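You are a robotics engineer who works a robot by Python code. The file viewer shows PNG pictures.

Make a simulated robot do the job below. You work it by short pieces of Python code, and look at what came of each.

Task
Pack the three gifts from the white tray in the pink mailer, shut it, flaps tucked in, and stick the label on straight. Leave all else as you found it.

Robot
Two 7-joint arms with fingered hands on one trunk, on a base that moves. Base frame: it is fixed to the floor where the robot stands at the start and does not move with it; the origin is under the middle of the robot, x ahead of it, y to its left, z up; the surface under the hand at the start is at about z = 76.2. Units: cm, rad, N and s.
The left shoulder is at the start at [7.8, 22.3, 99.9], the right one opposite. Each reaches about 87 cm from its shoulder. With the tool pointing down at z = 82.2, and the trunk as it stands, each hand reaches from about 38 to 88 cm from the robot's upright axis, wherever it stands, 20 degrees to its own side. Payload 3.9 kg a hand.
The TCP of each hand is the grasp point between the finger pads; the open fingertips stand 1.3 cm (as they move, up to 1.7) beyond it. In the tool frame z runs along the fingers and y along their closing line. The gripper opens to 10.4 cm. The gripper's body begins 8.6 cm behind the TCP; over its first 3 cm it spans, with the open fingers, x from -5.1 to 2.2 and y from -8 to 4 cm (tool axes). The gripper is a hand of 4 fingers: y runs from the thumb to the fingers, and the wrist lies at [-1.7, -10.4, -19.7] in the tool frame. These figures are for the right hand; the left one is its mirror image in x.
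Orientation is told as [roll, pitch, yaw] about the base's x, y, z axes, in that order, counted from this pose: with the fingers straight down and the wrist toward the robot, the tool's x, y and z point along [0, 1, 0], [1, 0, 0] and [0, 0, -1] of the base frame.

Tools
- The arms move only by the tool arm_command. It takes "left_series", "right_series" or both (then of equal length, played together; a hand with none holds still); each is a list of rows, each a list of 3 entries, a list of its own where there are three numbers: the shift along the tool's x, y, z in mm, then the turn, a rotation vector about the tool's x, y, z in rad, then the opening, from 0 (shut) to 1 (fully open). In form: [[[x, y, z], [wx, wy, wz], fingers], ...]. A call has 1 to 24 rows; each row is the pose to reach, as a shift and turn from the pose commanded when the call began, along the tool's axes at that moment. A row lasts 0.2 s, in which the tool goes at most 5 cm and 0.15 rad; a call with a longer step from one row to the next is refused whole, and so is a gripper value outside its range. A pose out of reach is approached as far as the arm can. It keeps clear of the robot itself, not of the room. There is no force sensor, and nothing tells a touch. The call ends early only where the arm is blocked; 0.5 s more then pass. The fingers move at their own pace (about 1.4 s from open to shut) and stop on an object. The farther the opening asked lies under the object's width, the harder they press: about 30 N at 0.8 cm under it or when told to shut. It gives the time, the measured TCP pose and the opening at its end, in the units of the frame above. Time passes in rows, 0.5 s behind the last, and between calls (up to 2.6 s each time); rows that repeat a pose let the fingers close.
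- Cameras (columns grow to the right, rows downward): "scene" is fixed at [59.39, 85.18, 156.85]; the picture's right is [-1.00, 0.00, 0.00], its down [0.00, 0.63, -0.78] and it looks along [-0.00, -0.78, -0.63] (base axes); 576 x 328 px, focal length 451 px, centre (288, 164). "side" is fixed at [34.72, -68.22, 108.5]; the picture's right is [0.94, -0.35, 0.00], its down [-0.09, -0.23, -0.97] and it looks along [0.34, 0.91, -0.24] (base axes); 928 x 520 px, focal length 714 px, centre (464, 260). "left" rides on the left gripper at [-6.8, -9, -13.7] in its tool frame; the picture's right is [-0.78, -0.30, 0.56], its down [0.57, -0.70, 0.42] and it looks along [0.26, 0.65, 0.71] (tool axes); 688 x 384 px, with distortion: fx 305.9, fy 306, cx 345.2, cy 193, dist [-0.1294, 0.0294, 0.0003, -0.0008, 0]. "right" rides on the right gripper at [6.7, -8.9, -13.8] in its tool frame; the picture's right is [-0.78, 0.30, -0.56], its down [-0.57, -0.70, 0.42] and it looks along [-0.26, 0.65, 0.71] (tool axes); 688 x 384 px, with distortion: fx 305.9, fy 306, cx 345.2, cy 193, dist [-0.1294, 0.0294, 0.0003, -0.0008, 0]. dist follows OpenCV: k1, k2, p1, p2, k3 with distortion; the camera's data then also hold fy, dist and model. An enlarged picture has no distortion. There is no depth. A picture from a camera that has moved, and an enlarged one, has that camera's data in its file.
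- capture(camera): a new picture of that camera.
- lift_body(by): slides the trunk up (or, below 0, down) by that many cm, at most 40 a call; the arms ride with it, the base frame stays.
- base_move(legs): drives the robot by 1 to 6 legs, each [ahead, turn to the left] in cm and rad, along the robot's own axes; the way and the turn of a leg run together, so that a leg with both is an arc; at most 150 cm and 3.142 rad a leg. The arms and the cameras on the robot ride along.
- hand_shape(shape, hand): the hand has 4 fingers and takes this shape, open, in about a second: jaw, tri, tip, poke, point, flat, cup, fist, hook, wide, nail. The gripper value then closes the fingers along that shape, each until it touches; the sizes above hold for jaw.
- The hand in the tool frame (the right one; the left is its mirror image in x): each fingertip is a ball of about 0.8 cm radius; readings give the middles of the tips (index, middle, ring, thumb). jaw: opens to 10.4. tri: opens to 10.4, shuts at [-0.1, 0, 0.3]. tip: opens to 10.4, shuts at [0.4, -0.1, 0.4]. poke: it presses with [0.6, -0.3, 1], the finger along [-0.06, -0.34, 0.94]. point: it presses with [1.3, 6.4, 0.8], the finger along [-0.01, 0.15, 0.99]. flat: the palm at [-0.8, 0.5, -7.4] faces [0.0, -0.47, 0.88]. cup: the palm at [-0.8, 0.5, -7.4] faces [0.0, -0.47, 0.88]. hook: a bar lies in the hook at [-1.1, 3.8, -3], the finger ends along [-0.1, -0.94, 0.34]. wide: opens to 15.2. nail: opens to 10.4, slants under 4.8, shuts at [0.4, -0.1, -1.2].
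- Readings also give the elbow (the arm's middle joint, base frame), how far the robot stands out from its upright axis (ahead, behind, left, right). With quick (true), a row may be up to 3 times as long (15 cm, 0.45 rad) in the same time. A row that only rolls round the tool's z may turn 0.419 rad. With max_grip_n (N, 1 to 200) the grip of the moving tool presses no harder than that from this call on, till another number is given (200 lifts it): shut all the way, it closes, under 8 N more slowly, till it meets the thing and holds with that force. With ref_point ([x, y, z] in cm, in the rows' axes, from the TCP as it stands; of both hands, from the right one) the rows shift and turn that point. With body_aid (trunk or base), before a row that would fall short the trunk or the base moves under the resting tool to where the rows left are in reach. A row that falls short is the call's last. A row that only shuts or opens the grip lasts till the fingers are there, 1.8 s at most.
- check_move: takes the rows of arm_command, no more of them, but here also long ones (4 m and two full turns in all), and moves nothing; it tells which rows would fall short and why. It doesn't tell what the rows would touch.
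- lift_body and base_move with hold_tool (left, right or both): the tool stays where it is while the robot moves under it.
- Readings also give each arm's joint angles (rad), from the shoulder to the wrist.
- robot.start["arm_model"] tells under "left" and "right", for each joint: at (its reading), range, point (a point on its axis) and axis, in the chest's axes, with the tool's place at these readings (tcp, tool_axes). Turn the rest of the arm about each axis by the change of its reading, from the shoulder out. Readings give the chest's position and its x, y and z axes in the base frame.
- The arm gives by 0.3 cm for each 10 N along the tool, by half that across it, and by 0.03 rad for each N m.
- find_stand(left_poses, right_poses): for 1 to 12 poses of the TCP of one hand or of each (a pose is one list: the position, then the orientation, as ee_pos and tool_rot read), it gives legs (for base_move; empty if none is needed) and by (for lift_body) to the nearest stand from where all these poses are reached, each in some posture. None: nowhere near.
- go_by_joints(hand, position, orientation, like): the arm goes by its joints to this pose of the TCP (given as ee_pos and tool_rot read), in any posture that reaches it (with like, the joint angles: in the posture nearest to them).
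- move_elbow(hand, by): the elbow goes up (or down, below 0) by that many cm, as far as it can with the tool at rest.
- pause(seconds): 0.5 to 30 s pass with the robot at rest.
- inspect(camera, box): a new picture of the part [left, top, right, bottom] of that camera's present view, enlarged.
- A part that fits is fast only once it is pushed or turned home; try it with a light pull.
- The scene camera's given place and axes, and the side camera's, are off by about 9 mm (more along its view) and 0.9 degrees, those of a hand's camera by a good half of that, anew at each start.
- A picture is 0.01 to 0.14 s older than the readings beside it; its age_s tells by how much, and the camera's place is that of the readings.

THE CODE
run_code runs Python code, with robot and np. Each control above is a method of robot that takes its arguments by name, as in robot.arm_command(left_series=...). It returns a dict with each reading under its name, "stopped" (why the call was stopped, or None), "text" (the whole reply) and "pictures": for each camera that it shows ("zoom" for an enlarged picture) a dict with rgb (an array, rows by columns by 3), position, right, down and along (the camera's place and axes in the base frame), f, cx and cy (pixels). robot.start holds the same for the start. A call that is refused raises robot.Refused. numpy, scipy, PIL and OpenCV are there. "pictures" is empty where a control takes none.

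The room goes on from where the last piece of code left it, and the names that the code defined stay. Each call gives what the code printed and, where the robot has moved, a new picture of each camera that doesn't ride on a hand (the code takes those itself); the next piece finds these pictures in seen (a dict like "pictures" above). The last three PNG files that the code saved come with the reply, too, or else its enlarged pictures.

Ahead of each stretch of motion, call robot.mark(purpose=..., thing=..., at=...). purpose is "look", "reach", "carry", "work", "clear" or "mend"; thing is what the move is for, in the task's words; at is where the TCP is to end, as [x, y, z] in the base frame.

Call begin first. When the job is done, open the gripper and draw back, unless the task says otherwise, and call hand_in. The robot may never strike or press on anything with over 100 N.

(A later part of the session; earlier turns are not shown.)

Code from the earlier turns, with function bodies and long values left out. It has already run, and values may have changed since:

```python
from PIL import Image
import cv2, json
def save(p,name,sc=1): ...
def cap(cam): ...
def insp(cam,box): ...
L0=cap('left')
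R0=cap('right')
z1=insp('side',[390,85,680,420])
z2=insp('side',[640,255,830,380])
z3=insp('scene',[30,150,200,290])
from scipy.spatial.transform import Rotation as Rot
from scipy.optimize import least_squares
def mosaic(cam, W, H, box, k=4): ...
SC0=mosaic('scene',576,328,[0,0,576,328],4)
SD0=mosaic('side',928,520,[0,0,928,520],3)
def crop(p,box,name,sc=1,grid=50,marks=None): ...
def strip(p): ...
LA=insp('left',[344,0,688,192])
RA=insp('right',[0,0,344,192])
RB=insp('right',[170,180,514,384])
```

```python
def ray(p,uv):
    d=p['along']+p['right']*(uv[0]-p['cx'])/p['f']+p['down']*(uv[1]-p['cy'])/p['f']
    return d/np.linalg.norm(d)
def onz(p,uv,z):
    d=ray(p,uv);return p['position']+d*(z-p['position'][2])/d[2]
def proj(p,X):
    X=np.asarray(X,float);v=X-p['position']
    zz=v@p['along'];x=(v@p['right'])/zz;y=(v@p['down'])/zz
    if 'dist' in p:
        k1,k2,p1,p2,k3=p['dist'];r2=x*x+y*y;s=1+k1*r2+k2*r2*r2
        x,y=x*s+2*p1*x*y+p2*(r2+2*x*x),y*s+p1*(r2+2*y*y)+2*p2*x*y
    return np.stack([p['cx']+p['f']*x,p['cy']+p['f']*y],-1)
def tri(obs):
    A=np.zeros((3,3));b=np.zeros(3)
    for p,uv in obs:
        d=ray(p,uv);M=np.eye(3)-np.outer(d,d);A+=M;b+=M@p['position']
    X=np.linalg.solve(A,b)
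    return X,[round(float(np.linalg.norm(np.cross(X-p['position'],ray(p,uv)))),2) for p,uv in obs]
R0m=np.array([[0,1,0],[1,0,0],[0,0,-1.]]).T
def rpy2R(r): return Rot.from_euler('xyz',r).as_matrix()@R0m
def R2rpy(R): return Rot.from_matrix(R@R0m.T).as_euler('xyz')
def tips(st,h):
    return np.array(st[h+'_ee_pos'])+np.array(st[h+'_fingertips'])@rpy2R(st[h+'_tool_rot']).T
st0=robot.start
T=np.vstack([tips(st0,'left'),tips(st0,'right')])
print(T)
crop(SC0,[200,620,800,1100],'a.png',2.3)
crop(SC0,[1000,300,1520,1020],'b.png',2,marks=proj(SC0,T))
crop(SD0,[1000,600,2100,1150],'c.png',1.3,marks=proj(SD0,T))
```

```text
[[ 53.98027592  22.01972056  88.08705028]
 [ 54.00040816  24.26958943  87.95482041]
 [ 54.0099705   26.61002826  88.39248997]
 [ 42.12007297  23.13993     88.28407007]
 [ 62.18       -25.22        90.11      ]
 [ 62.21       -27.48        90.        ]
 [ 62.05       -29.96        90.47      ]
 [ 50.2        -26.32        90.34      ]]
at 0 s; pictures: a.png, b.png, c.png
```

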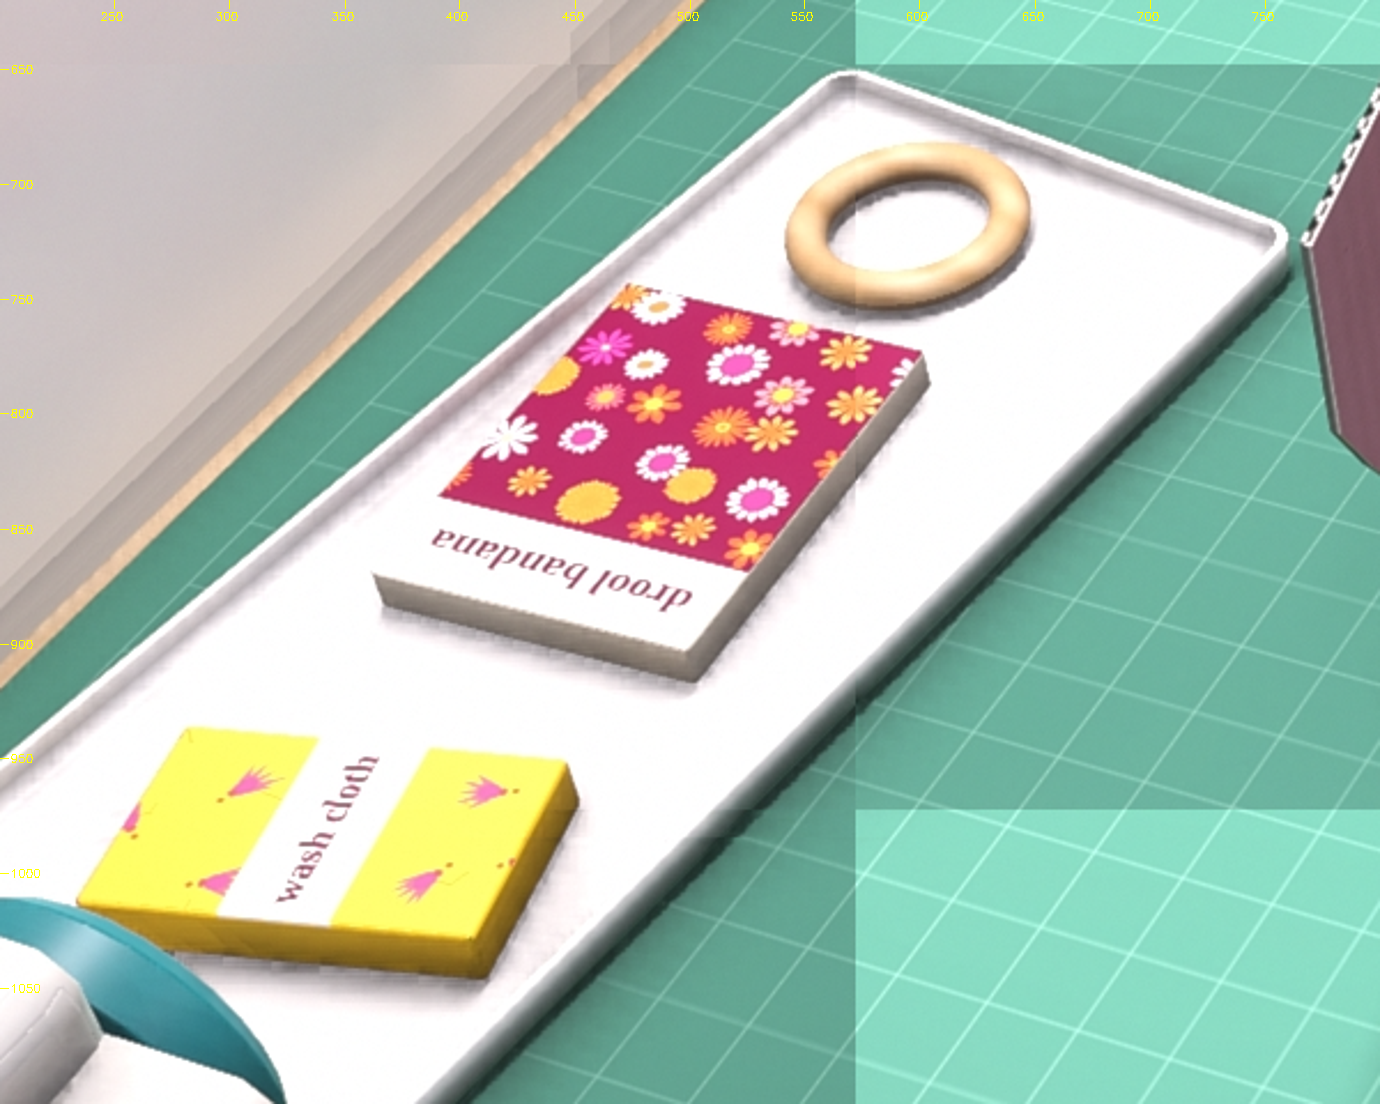

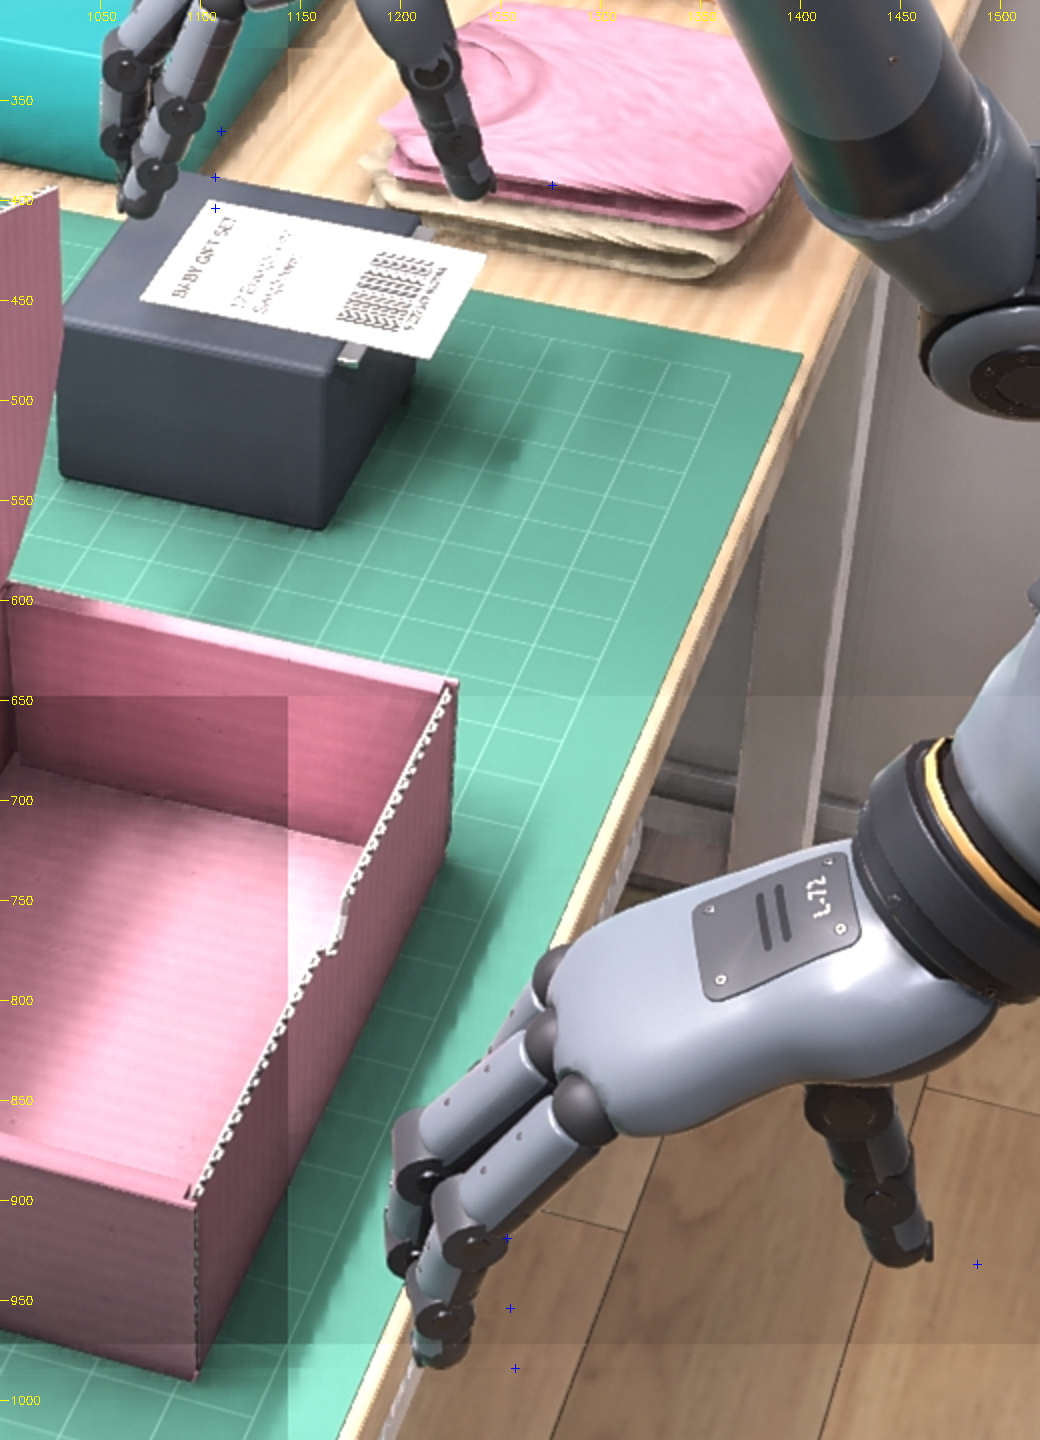

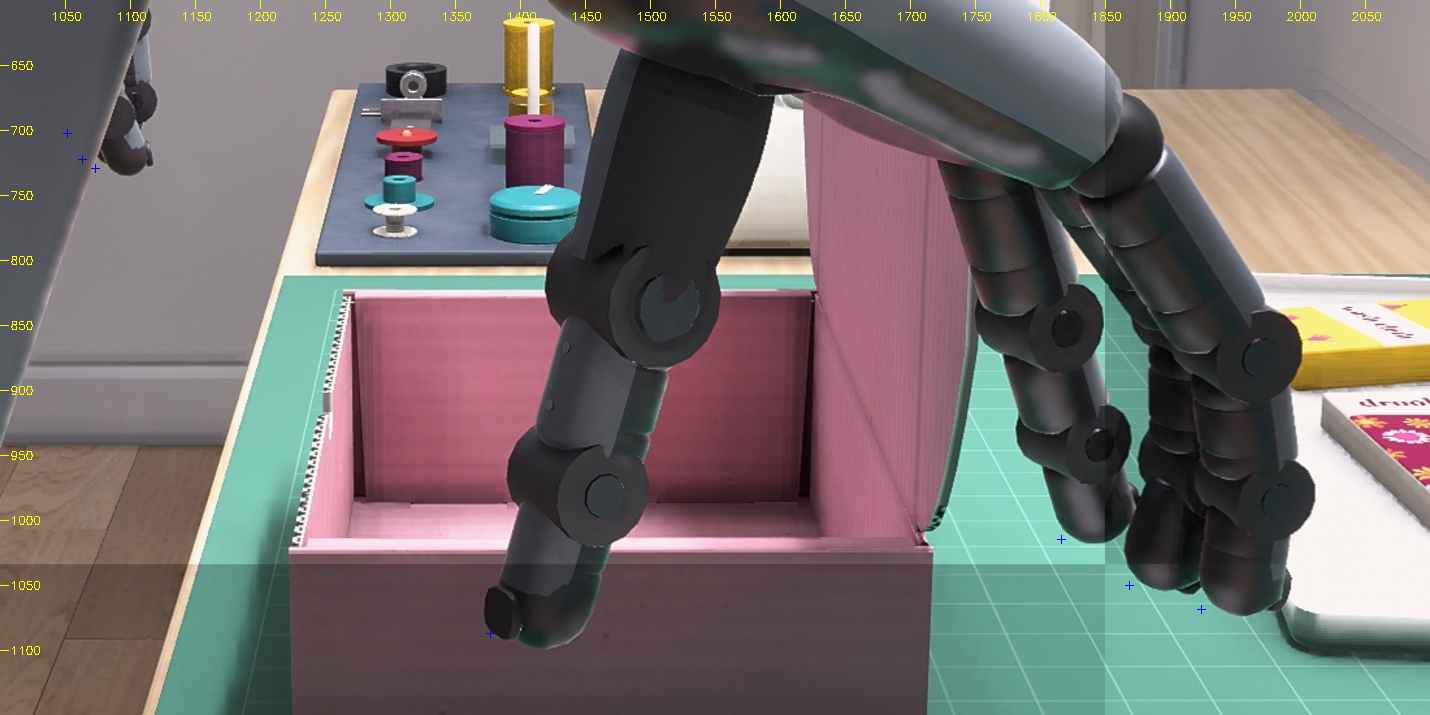

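```python
crop(L0,[270,130,420,240],'a.png',7,grid=10,marks=proj(L0,T[:4]))
crop(R0,[310,110,430,220],'b.png',7,grid=10,marks=proj(R0,T[4:]))
crop(R0,[240,280,360,384],'c.png',7,grid=10,marks=proj(R0,T[4:]))
print(proj(L0,T[:4]),proj(R0,T[4:]))
```

```text
[[328.46429705 176.4990645 ]
 [305.79830717 195.50060759]
 [278.48223723 211.09339941]
 [374.27725467 357.73170656]] [[355.15695029 175.13406019]
 [378.72206039 194.31452229]
 [407.84748587 212.79943049]
 [303.69303444 361.82854359]]
at 0 s; pictures: a.png, b.png, c.png
```

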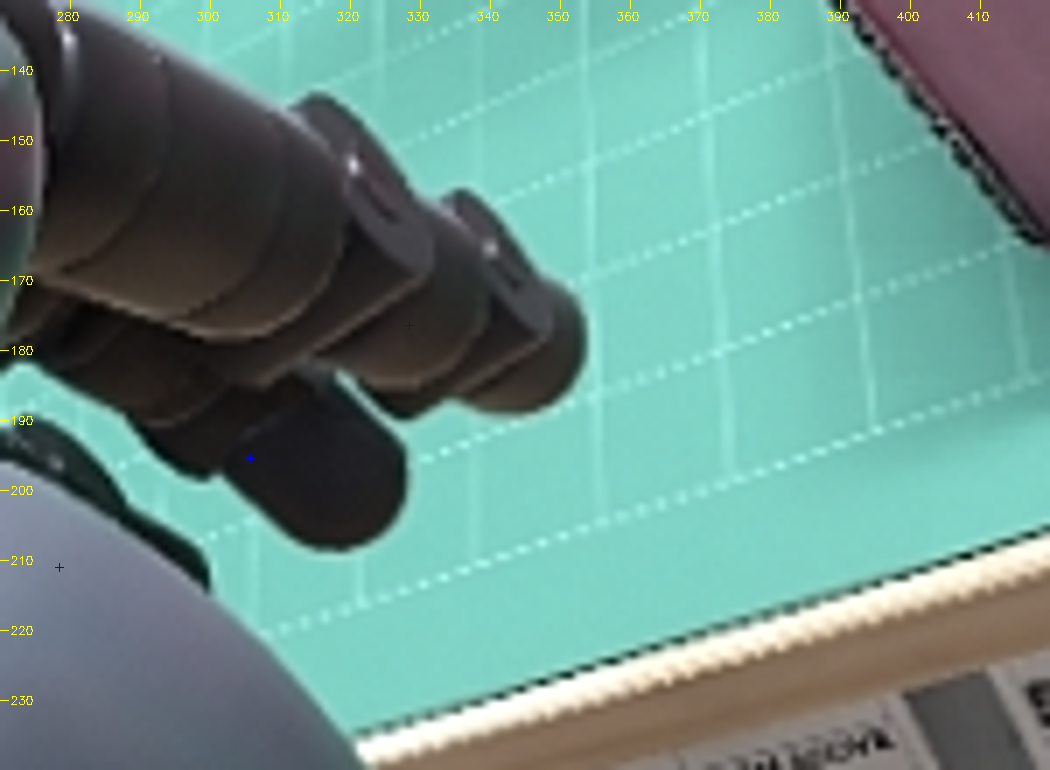

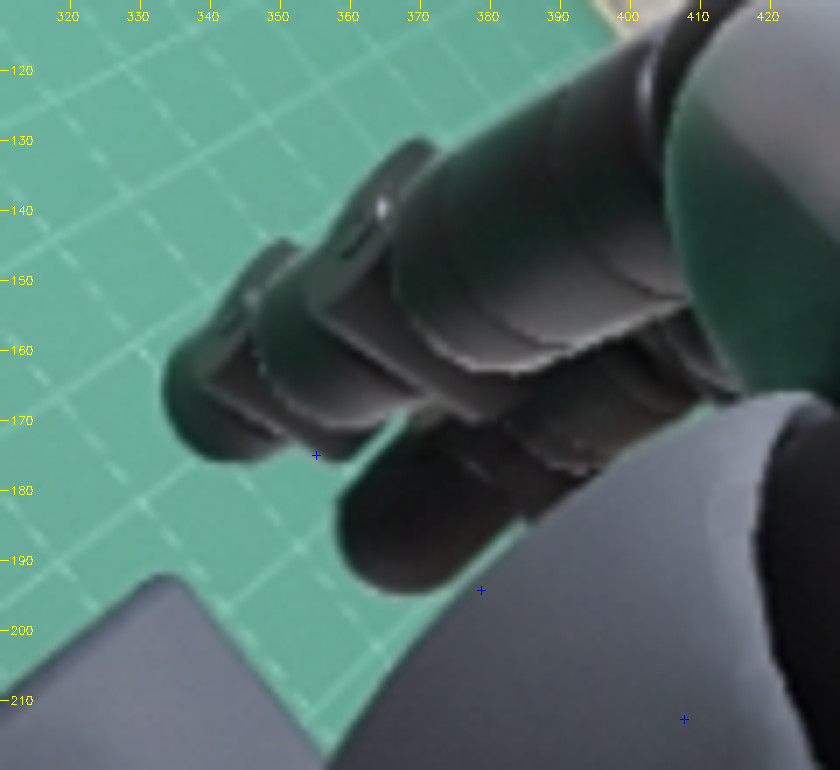

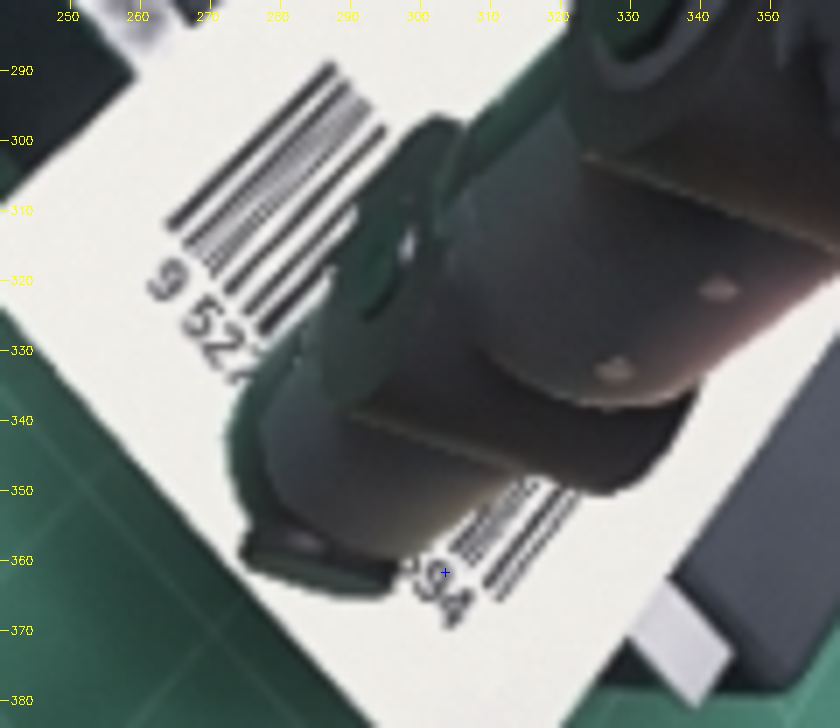

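```python
CORR={c:np.zeros(6) for c in ['scene','side','left','right']}
def fix(p,cam,corr=None):
    c=(CORR if corr is None else corr)[cam]
    A=np.stack([p['right'],p['down'],p['along']],1)
    U,_,Vt=np.linalg.svd(A);A=U@Vt
    q=dict(p);q['position']=p['position']+A@c[:3]
    B=A@Rot.from_rotvec(c[3:]).as_matrix()
    q['right'],q['down'],q['along']=B[:,0],B[:,1],B[:,2]
    return q
OBS=[]  # (name, cam, pic, uv, sigma px)
KNOWN={}
def ob(n,cam,p,uv,s=None):
    if s is None: s=p['f']*0.0012+0.3
    OBS.append((n,cam,strip(p),np.array(uv,float),s))
for i,n in enumerate(['Li','Lm','Lr','Lt','Ri','Rm','Rr','Rt']): KNOWN[n]=(T[i],np.array([.1,.1,.1]))
for n,uv in dict(Ri=(1069.5,399.5),Rt=(1234,390.5),Lr=(1220.5,970.5),Lt=(1449.5,919.5),
  FLt=(1097.3,902),FLb=(1098,989.3),BLt=(836,834.7),BLb=(848,920.7),FRt=(1229.3,641.3),
  labFR=(1104,400),labFL=(1070,449.3),labNL=(1216.7,479.3),labNR=(1243.3,427.3),
  b1=(200+627/2.3,620+284/2.3),b2=(200+921/2.3,620+351/2.3),b3=(200+688/2.3,620+651/2.3),b4=(200+372/2.3,620+572/2.3),
  b2b=(200+931/2.3,620+383/2.3),b3b=(200+697/2.3,620+683/2.3),b5=(200+438/2.3,620+496/2.3),b6=(200+748/2.3,620+571/2.3),
  w1=(200+188/2.3,620+727/2.3),w4=(200+77/2.3,620+903/2.3),matNR=(1401,476.5),
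  flapR=(700+494/1.5,250+215/1.5)).items(): ob(n,'scene',SC0,uv)
for n,uv in dict(Rt=(1421.5,1063),Ri=(1842.3,987),Rm=(1897.7,1020.8),Rr=(1954.6,1039.2),Li=(1096,718.5),
  FRt=(1223,1022),FRb=(1228,1232),BRt=(1717,1022),BRb=(1707,1232),FLt=(1264,824),
  labNL=(1441,1283),labNR=(1452,1453),labFL=(1909,1278),labFR=(1997,1448),
  b1=(2328,985),b2=(2110,986),b3=(2018,903),b2b=(2109,1014),b5=(2238,917),b6=(2038,919),w1=(2177,858),w4=(2121,829)).items(): ob(n,'side',SD0,uv)
for n,uv in dict(Li=(343.5,178.7),Lm=(317.8,198.0)).items(): ob(n,'left',L0,uv)
for n,uv in dict(FLt=(73,269.5),FLb=(132,337),BLt=(54.5,95)).items(): ob(n,'left',LA,uv)
for n,uv in dict(Ri=(343.3,165.8),Rm=(368.5,184.6),Rt=(291,343.5)).items(): ob(n,'right',R0,uv)
for n,uv in dict(BRt=(411,166),BRb=(385,257)).items(): ob(n,'right',RA,uv)
for n,uv in dict(labFL=(330,73.5),labNL=(151,241.5)).items(): ob(n,'right',RB,uv)
ZK={'FLb':76.2,'BLb':76.2,'FRb':76.2,'BRb':76.2,'matNR':76.2}
SAMEZ=[['FLt','BLt','FRt','BRt'],['labFR','labFL','labNL','labNR'],['b1','b2','b3','b4','b5','b6'],['w1','w4'],['b2b','b3b']]
def BA(verbose=True):
    names=sorted({o[0] for o in OBS});cams=list(CORR)
    X0=[]
    for n in names:
        o=[(fix(x[2],x[1]),x[3]) for x in OBS if x[0]==n]
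        X0.append(KNOWN[n][0] if n in KNOWN else (tri(o)[0] if len(o)>1 else onz(o[0][0],o[0][1],ZK.get(n,80))))
    x0=np.r_[np.concatenate([CORR[c] for c in cams]),np.ravel(X0)]
    def res(x,det=False):
        co={c:x[6*i:6*i+6] for i,c in enumerate(cams)};P=dict(zip(names,x[24:].reshape(-1,3)))
        r=[];d=[]
        for n,cam,p,uv,s in OBS:
            e=(proj(fix(p,cam,co),P[n])-uv);r+=list(e/s);d.append((n,cam,np.round(e,1)))
        for c in cams:
            k=1 if c in('scene','side') else .6
            r+=list(co[c][:3]/(0.9*k))+list(co[c][3:]/(0.016*k))
        for n in names:
            if n in KNOWN: r+=list((P[n]-KNOWN[n][0])/KNOWN[n][1])
            if n in ZK: r.append((P[n][2]-ZK[n])/0.2)
        for g in SAMEZ:
            g=[n for n in g if n in P]
            m=np.mean([P[n][2] for n in g]);r+=[(P[n][2]-m)/0.07 for n in g]
        r+=list((x[24:]-x0[24:])/30)
        return (d,co,P) if det else np.array(r)
    s=least_squares(res,x0,loss='soft_l1')
    d,co,P=res(s.x,True);CORR.update(co)
    if verbose:
        print('cost',s.cost,[e for e in d if np.abs(e[2]).max()>2.5])
        for c in cams: print(c,np.round(co[c][:3],2),np.round(np.degrees(co[c][3:]),2))
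    return P
P=BA()
for n in P: print(n,np.round(P[n],2))
```

```text
cost 10.52657913448253 []
scene [-0.42  0.44 -0.96] [-0.02  1.41  0.12]
side [-0.77  0.49 -0.71] [-0.06 -0.09  0.11]
left [-0.94 -0.19  0.05] [-0.03  0.08  0.09]
right [ 0.69  0.47 -0.43] [-0.51  0.06  0.1 ]
BLb [75.21 11.86 76.2 ]
BLt [75.2  12.14 83.77]
BRb [ 66.65 -10.89  76.22]
BRt [ 66.64 -11.06  83.75]
FLb [60.19 17.45 76.24]
FLt [60.22 17.7  83.76]
FRb [51.73 -5.13 76.2 ]
FRt [51.63 -5.42 83.76]
Li [53.94 21.91 88.05]
Lm [54.01 24.29 87.97]
Lr [54.03 26.61 88.4 ]
Lt [42.1  23.16 88.27]
Ri [ 62.14 -25.13  90.11]
Rm [ 62.22 -27.46  90.04]
Rr [ 62.06 -29.96  90.49]
Rt [ 50.27 -26.37  90.27]
b1 [100.91  -2.38  77.88]
b2 [92.03  0.55 77.91]
b2b [92.02  0.48 76.67]
b3 [95.65 11.76 77.9 ]
b3b [95.67 11.77 76.67]
b4 [104.58   8.9   77.9 ]
b5 [103.69   6.13  77.91]
b6 [94.77  9.04 77.93]
flapR [ 65.86 -43.56  79.61]
labFL [ 62.27 -28.49  83.75]
labFR [ 59.66 -35.6   83.74]
labNL [ 51.57 -24.58  83.73]
labNR [ 48.95 -31.68  83.73]
matNR [ 35.55 -36.21  76.2 ]
w1 [107.31  14.53  78.14]
w4 [108.13  20.    78.13]
at 0 s; pictures: none, as the robot has not moved
```

```python
SC=fix(SC0,'scene');SD=fix(SD0,'side')
ang=np.mean([np.arctan2(*(P['BLt']-P['FLt'])[1::-1]),np.arctan2(*(P['BRt']-P['FRt'])[1::-1]),np.arctan2(*(P['FLt']-P['FRt'])[1::-1])-np.pi/2,np.arctan2(*(P['BLt']-P['BRt'])[1::-1])-np.pi/2])
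print(np.degrees(ang))
RT=Rot.from_euler('z',ang).as_matrix()
def toT(X): return np.asarray(X,float)@RT
def frT(U): return np.asarray(U,float)@RT.T
np.set_printoptions(precision=2,suppress=True,linewidth=150)
for n in P: print(n,toT(P[n]))
crop(SC0,[0,0,2304,1312],'a.png',0.7,grid=100)
crop(SD0,[0,0,2784,1560],'b.png',0.55,grid=100)
```

```text
-20.388969886609352
BLb [66.37 37.32 76.2 ]
BLt [66.26 37.58 83.77]
BRb [66.26 13.02 76.22]
BRt [66.32 12.85 83.75]
FLb [50.34 37.33 76.24]
FLt [50.28 37.57 83.76]
FRb [50.28 13.21 76.2 ]
FRt [50.28 12.9  83.76]
Li [42.93 39.33 88.05]
Lm [42.16 41.58 87.97]
Lr [41.37 43.76 88.4 ]
Lt [31.39 36.37 88.27]
Ri [67.   -1.9  90.11]
Rm [67.89 -4.07 90.04]
Rr [68.61 -6.46 90.49]
Rt [56.31 -7.2  90.27]
b1 [95.42 32.93 77.88]
b2 [86.08 32.58 77.91]
b2b [86.09 32.51 76.67]
b3 [85.56 44.35 77.9 ]
b3b [85.58 44.36 76.67]
b4 [94.93 44.78 77.9 ]
b5 [95.06 41.87 77.91]
b6 [85.68 41.49 77.93]
flapR [ 76.91 -17.89  79.61]
labFL [68.29 -5.01 83.75]
labFR [ 68.33 -12.58  83.74]
labNL [56.91 -5.08 83.73]
labNR [ 56.92 -12.65  83.73]
matNR [ 45.94 -21.56  76.2 ]
w1 [95.52 51.   78.14]
w4 [94.39 56.42 78.13]
at 0 s; pictures: a.png, b.png
```

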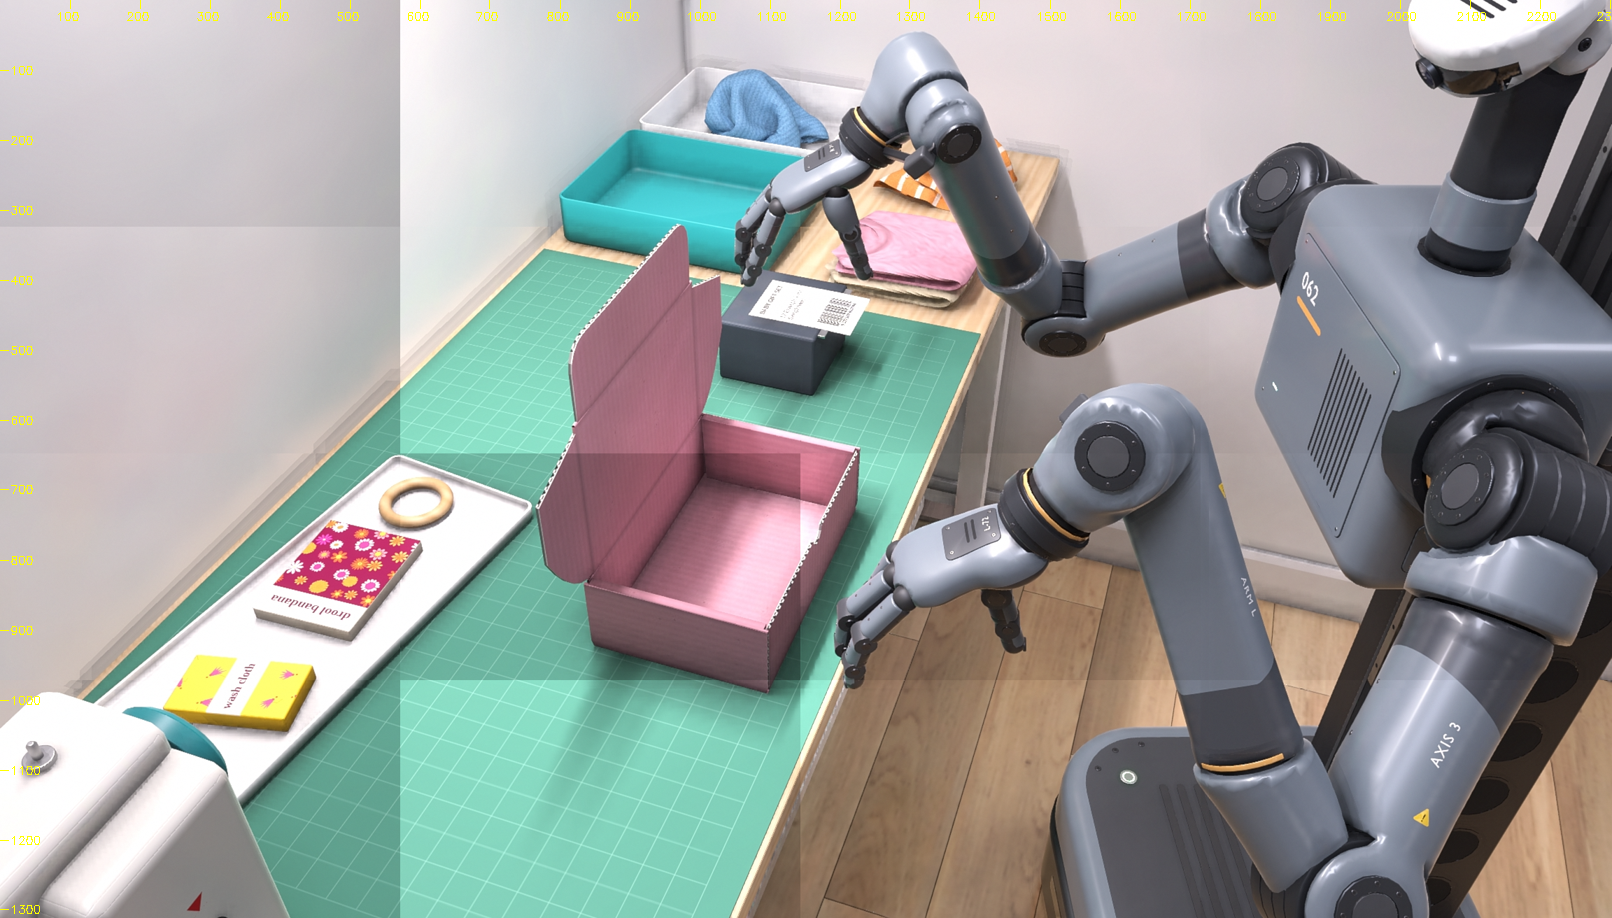

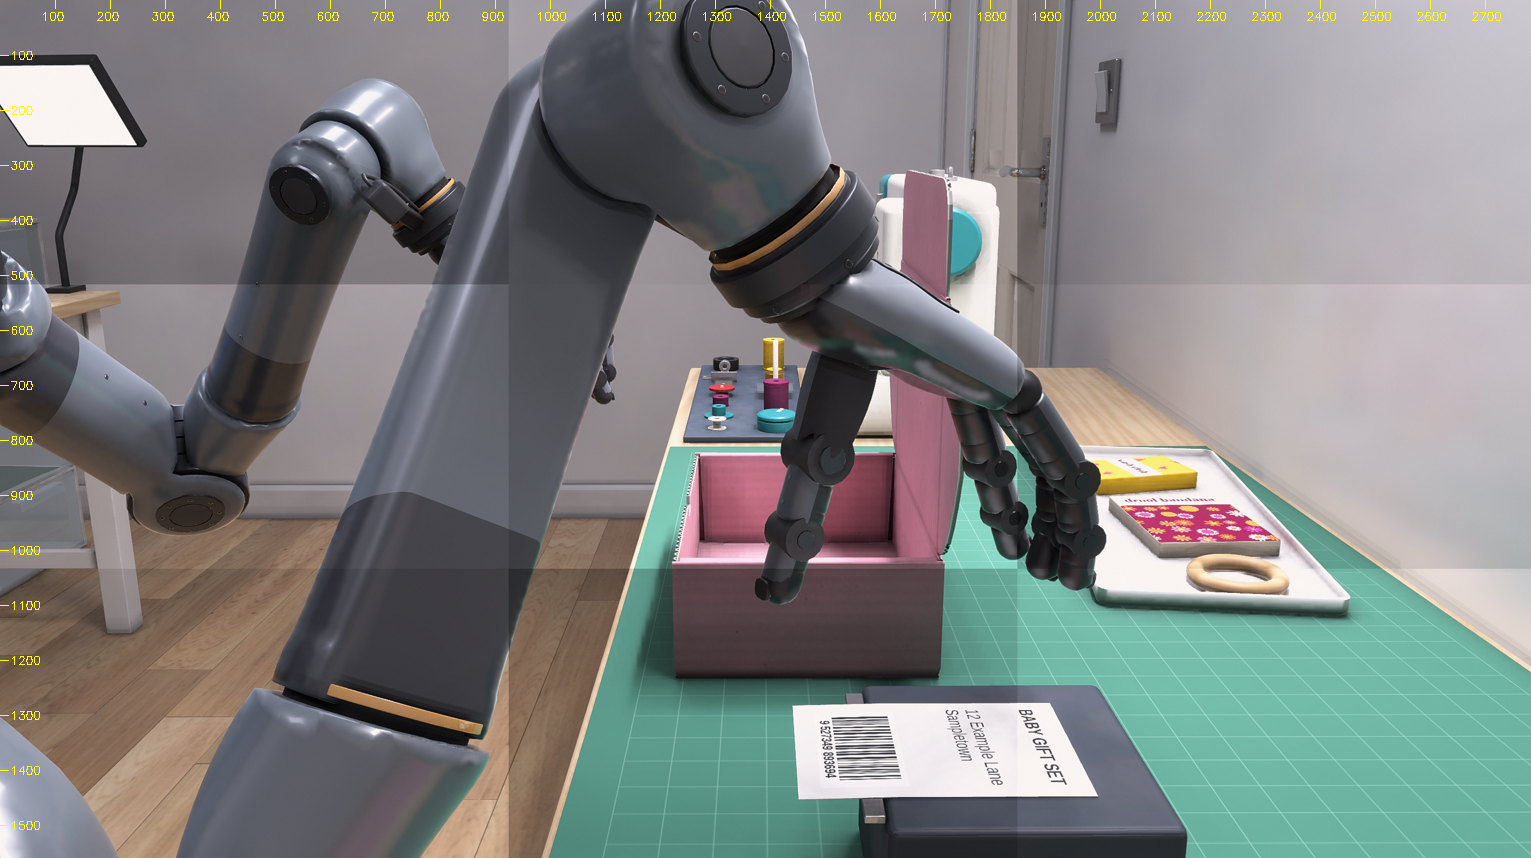

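```python
def sc(x,y,s=2.3,o=(200,620)): return (o[0]+x/s,o[1]+y/s)
def onT(p,uv,axis,val):
    d=toT(ray(p,uv));o=toT(p['position']);return o+d*(val-o[axis])/d[axis]
print('cloth',[onT(SC,sc(*q),2,78.14) for q in [(188,727),(567,762),(473,938),(77,903)]], onT(SC,sc(487,979),2,76.67))
print('ring',[onT(SC,sc(*q),2,77.2) for q in [(908,225),(785,240),(1031,210),(920,141),(895,309),(828,235),(990,218)]])
print('ring tri',toT(tri([(SC,sc(908,225)),(SD,(2250,1044))])[0]),onT(SD,(2157,1040),1,26.7),onT(SD,(2344,1055),1,26.7))
print('tray',[onT(SC,sc(*q),2,77.3) for q in [(850,70),(1285,232),(415,1103),(0,768)]],[onT(SD,q,2,77.3) for q in [(2455,1083),(1995,1072),(2200,817)]])
# lid
a=lambda x,y:(700+x/1.5,250+y/1.5)
print('lid tri',toT(tri([(SC,a(180,540)),(SD,(1639,472))])[0]),toT(tri([(SC,a(431,227)),(SD,(1724,542))])[0]))
for nm,q in dict(lidTL=(180,541),lidTR=(431,227),flapLtop=(101,713),flapLbot=(121,836),flapLroot=(183,556),flapRtop=(494,215),flapRroot=(435,241),topR=(405,106),topL=(177,372),creaseL=(224,860),creaseLt=(188,540)).items():
    print(nm,onT(SC,a(*q),0,66.2),onT(SC,a(*q),0,66.7))
print('flapR RA',[onT(fix(RA,'right'),q,0,66.2) for q in [(589,8),(527,147),(450,171),(404,160),(391,140),(418,0)]])
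b=lambda x,y:(x/.7,y/.7)
print('base',[onz(SC,b(*q),zz) for zz in (20,25,30) for q in [(1065,790),(1130,730),(1090,915)]])
print('table edge',[onT(SC,b(*q),2,76.0) for q in [(1060,157),(748,915),(915,520)]],'back',[onT(SC,b(*q),2,76.0) for q in [(520,255),(100,670)]])
print('sewing',toT(tri([(SC,b(33,745)),(SD,(1728,305))])[0]),toT(tri([(SC,b(185,730)),(SD,(1745,400))])[0]))
print(onT(SD,(1600,797),2,76),onT(SD,(1245,805),2,76),onT(SD,(1218,812),2,76.2))
```

```text
cloth [array([95.57, 50.98, 78.14]), array([85.96, 48.76, 78.14]), array([84.68, 54.19, 78.14]), array([94.25, 56.49, 78.14])] [84.67 54.25 76.67]
ring [array([89.98, 27.4 , 77.2 ]), array([92.94, 29.18, 77.2 ]), array([86.98, 25.6 , 77.2 ]), array([91.74, 23.99, 77.2 ]), array([88.32, 30.67, 77.2 ]), array([91.9 , 28.57, 77.2 ]), array([87.91, 26.32, 77.2 ])]
ring tri [89.97 27.43 77.25] [85.98 26.7  77.72] [93.44 26.7  77.06]
tray [array([95.49, 21.9 , 77.3 ]), array([79.48, 24.04, 77.3 ]), array([83.52, 58.21, 77.3 ]), array([99.79, 53.14, 77.3 ])] [array([96.09, 23.17, 77.3 ]), array([79.  , 24.46, 77.3 ]), array([100.83,  62.05,  77.3 ])]
lid tri [66.14 36.31 99.09] [66.16 14.02 99.17]
lidTL [66.2  36.24 98.99] [66.7  35.43 98.27]
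lidTR [66.2  13.91 99.07] [66.7  12.81 98.35]
flapLtop [66.2  42.65 96.27] [66.7  41.91 95.52]
flapLbot [66.2  42.63 90.49] [66.7  41.9  89.66]
flapLroot [66.2  36.17 98.28] [66.7  35.36 97.54]
flapRtop [66.2   7.27 95.93] [66.7   6.1  95.17]
flapRroot [66.2  13.58 98.22] [66.7  12.48 97.49]
topR [ 66.2   15.76 105.59] [ 66.7   14.69 104.94]
topL [ 66.2   35.05 105.36] [ 66.7   34.23 104.71]
creaseL [66.2  36.05 83.24] [66.7  35.23 82.32]
creaseLt [66.2  35.71 98.65] [66.7  34.89 97.92]
flapR RA [array([66.2 ,  7.62, 96.33]), array([66.2 ,  7.59, 90.61]), array([66.2 , 10.57, 85.99]), array([66.2 , 13.2 , 83.79]), array([66.2 , 14.22, 83.99]), array([66.2 , 14.27, 90.95])]
base [array([ 21.76, -13.56,  20.  ]), array([ 11.03, -23.26,  20.  ]), array([22.04,  4.37, 20.  ]), array([23.15, -9.92, 25.  ]), array([ 12.81, -19.27,  25.  ]), array([23.41,  7.35, 25.  ]), array([24.53, -6.28, 30.  ]), array([ 14.59, -15.27,  30.  ]), array([24.79, 10.33, 30.  ])]
table edge [array([ 45.58, -71.38,  76.  ]), array([44.76, 56.56, 76.  ]), array([44.64, 12.21, 76.  ])] back [array([104.87, -19.25,  76.  ]), array([103.93,  53.68,  76.  ])]
sewing [ 75.8   75.84 104.76] [75.12 68.91 99.12]
[68.52 71.96 76.  ] [47.29 70.33 76.  ] [45.87 67.98 76.2 ]
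at 0 s; pictures: none, as the robot has not moved
```

```python
AM=robot.start['arm_model']
def fk(h,q,full=False):
    m=AM[h];Rr=np.eye(3);t=np.zeros(3);pts=[];axs=[]
    for i in range(7):
        p=np.array(m['point'][i]);a=np.array(m['axis'][i]);a=a/np.linalg.norm(a)
        pts.append(Rr@p+t);axs.append(Rr@a)
        th=q[i]-m['at'][i];K=np.array([[0,-a[2],a[1]],[a[2],0,-a[0]],[-a[1],a[0],0]])
        Ri=np.eye(3)+np.sin(th)*K+(1-np.cos(th))*K@K
        t=t+Rr@(p-Ri@p);Rr=Rr@Ri
    pos=Rr@np.array(m['tcp'])+t;R=Rr@np.array(m['tool_axes']).T
    return (pos,R,np.array(pts),np.array(axs)) if full else (pos,R)
for h in ('left','right'):
    p,R,pts,axs=fk(h,np.zeros(7),True);print(h,p);print(pts);print(axs)
r=robot.check_move(left_series=[[[0,200,-100],[0,0,0],1]]);print(r['text']);print([k for k in r])
def Ryaw(y,pitch=0,roll=0): # table-frame tool orientation, degrees
    return Rot.from_euler('xyz',np.radians([roll,pitch,y])).as_matrix()@R0m
def poseW(U,R): return list(np.round(frT(U),2))+list(np.round(R2rpy(RT@R),3))
ps=[poseW([90.5,38.7,77.6],Ryaw(2)),poseW([90,27.4,77.6],Ryaw(-45)),poseW([90.1,52.6,77.6],Ryaw(-77)),poseW([58,25,78],Ryaw(-90))]
try:
    r=robot.find_stand(left_poses=[[float(v) for v in p] for p in ps]);print(r['text'])
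except Exception as e: print(e)
z=insp('scene',[290,130,440,328]);save(z,'a.png',2)
z=insp('left',[400,150,688,384]);save(z,'b.png',1.5)
```

```text
left [  3.49  26.78 -84.97]
[[  6.98  15.35   0.01]
 [  6.98  22.3    0.01]
 [  6.98  22.3   -8.67]
 [  9.96  22.31 -28.91]
 [  6.97  22.31 -39.82]
 [  6.97  28.46 -63.  ]
 [  6.97  28.46 -68.49]]
[[ 0.   -0.96 -0.3 ]
 [ 1.   -0.    0.  ]
 [-0.   -0.    1.  ]
 [-0.   -1.   -0.  ]
 [-0.    0.    1.  ]
 [ 0.   -1.   -0.  ]
 [-0.   -0.    1.  ]]
right [  3.52 -26.78 -84.97]
[[  6.98 -15.36   0.01]
 [  6.98 -22.31  -0.  ]
 [  6.99 -22.31  -8.67]
 [  9.97 -22.31 -28.91]
 [  6.99 -22.31 -39.82]
 [  7.   -28.46 -62.99]
 [  7.01 -28.46 -68.49]]
[[ 0.   -0.96  0.3 ]
 [-1.   -0.   -0.  ]
 [ 0.    0.   -1.  ]
 [ 0.   -1.   -0.  ]
 [ 0.   -0.   -1.  ]
 [ 0.   -1.   -0.  ]
 [ 0.    0.   -1.  ]]
every row is in reach
left fingertips at the last pose, as now bent (base frame): [[73.9, 21.9, 98.1], [74.0, 24.2, 98.0], [74.0, 26.6, 98.4], [62.0, 23.1, 98.3]]
['stopped', 'text', 'every row is in reach', 'left fingertips at the last pose, as now bent (base frame)', 'pictures']
legs: [[0.0, 0.38], [40.39, 0.0], [0.0, -0.904]]
by: 0.0
at 0 s; pictures: scene, side, a.png, b.png
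```

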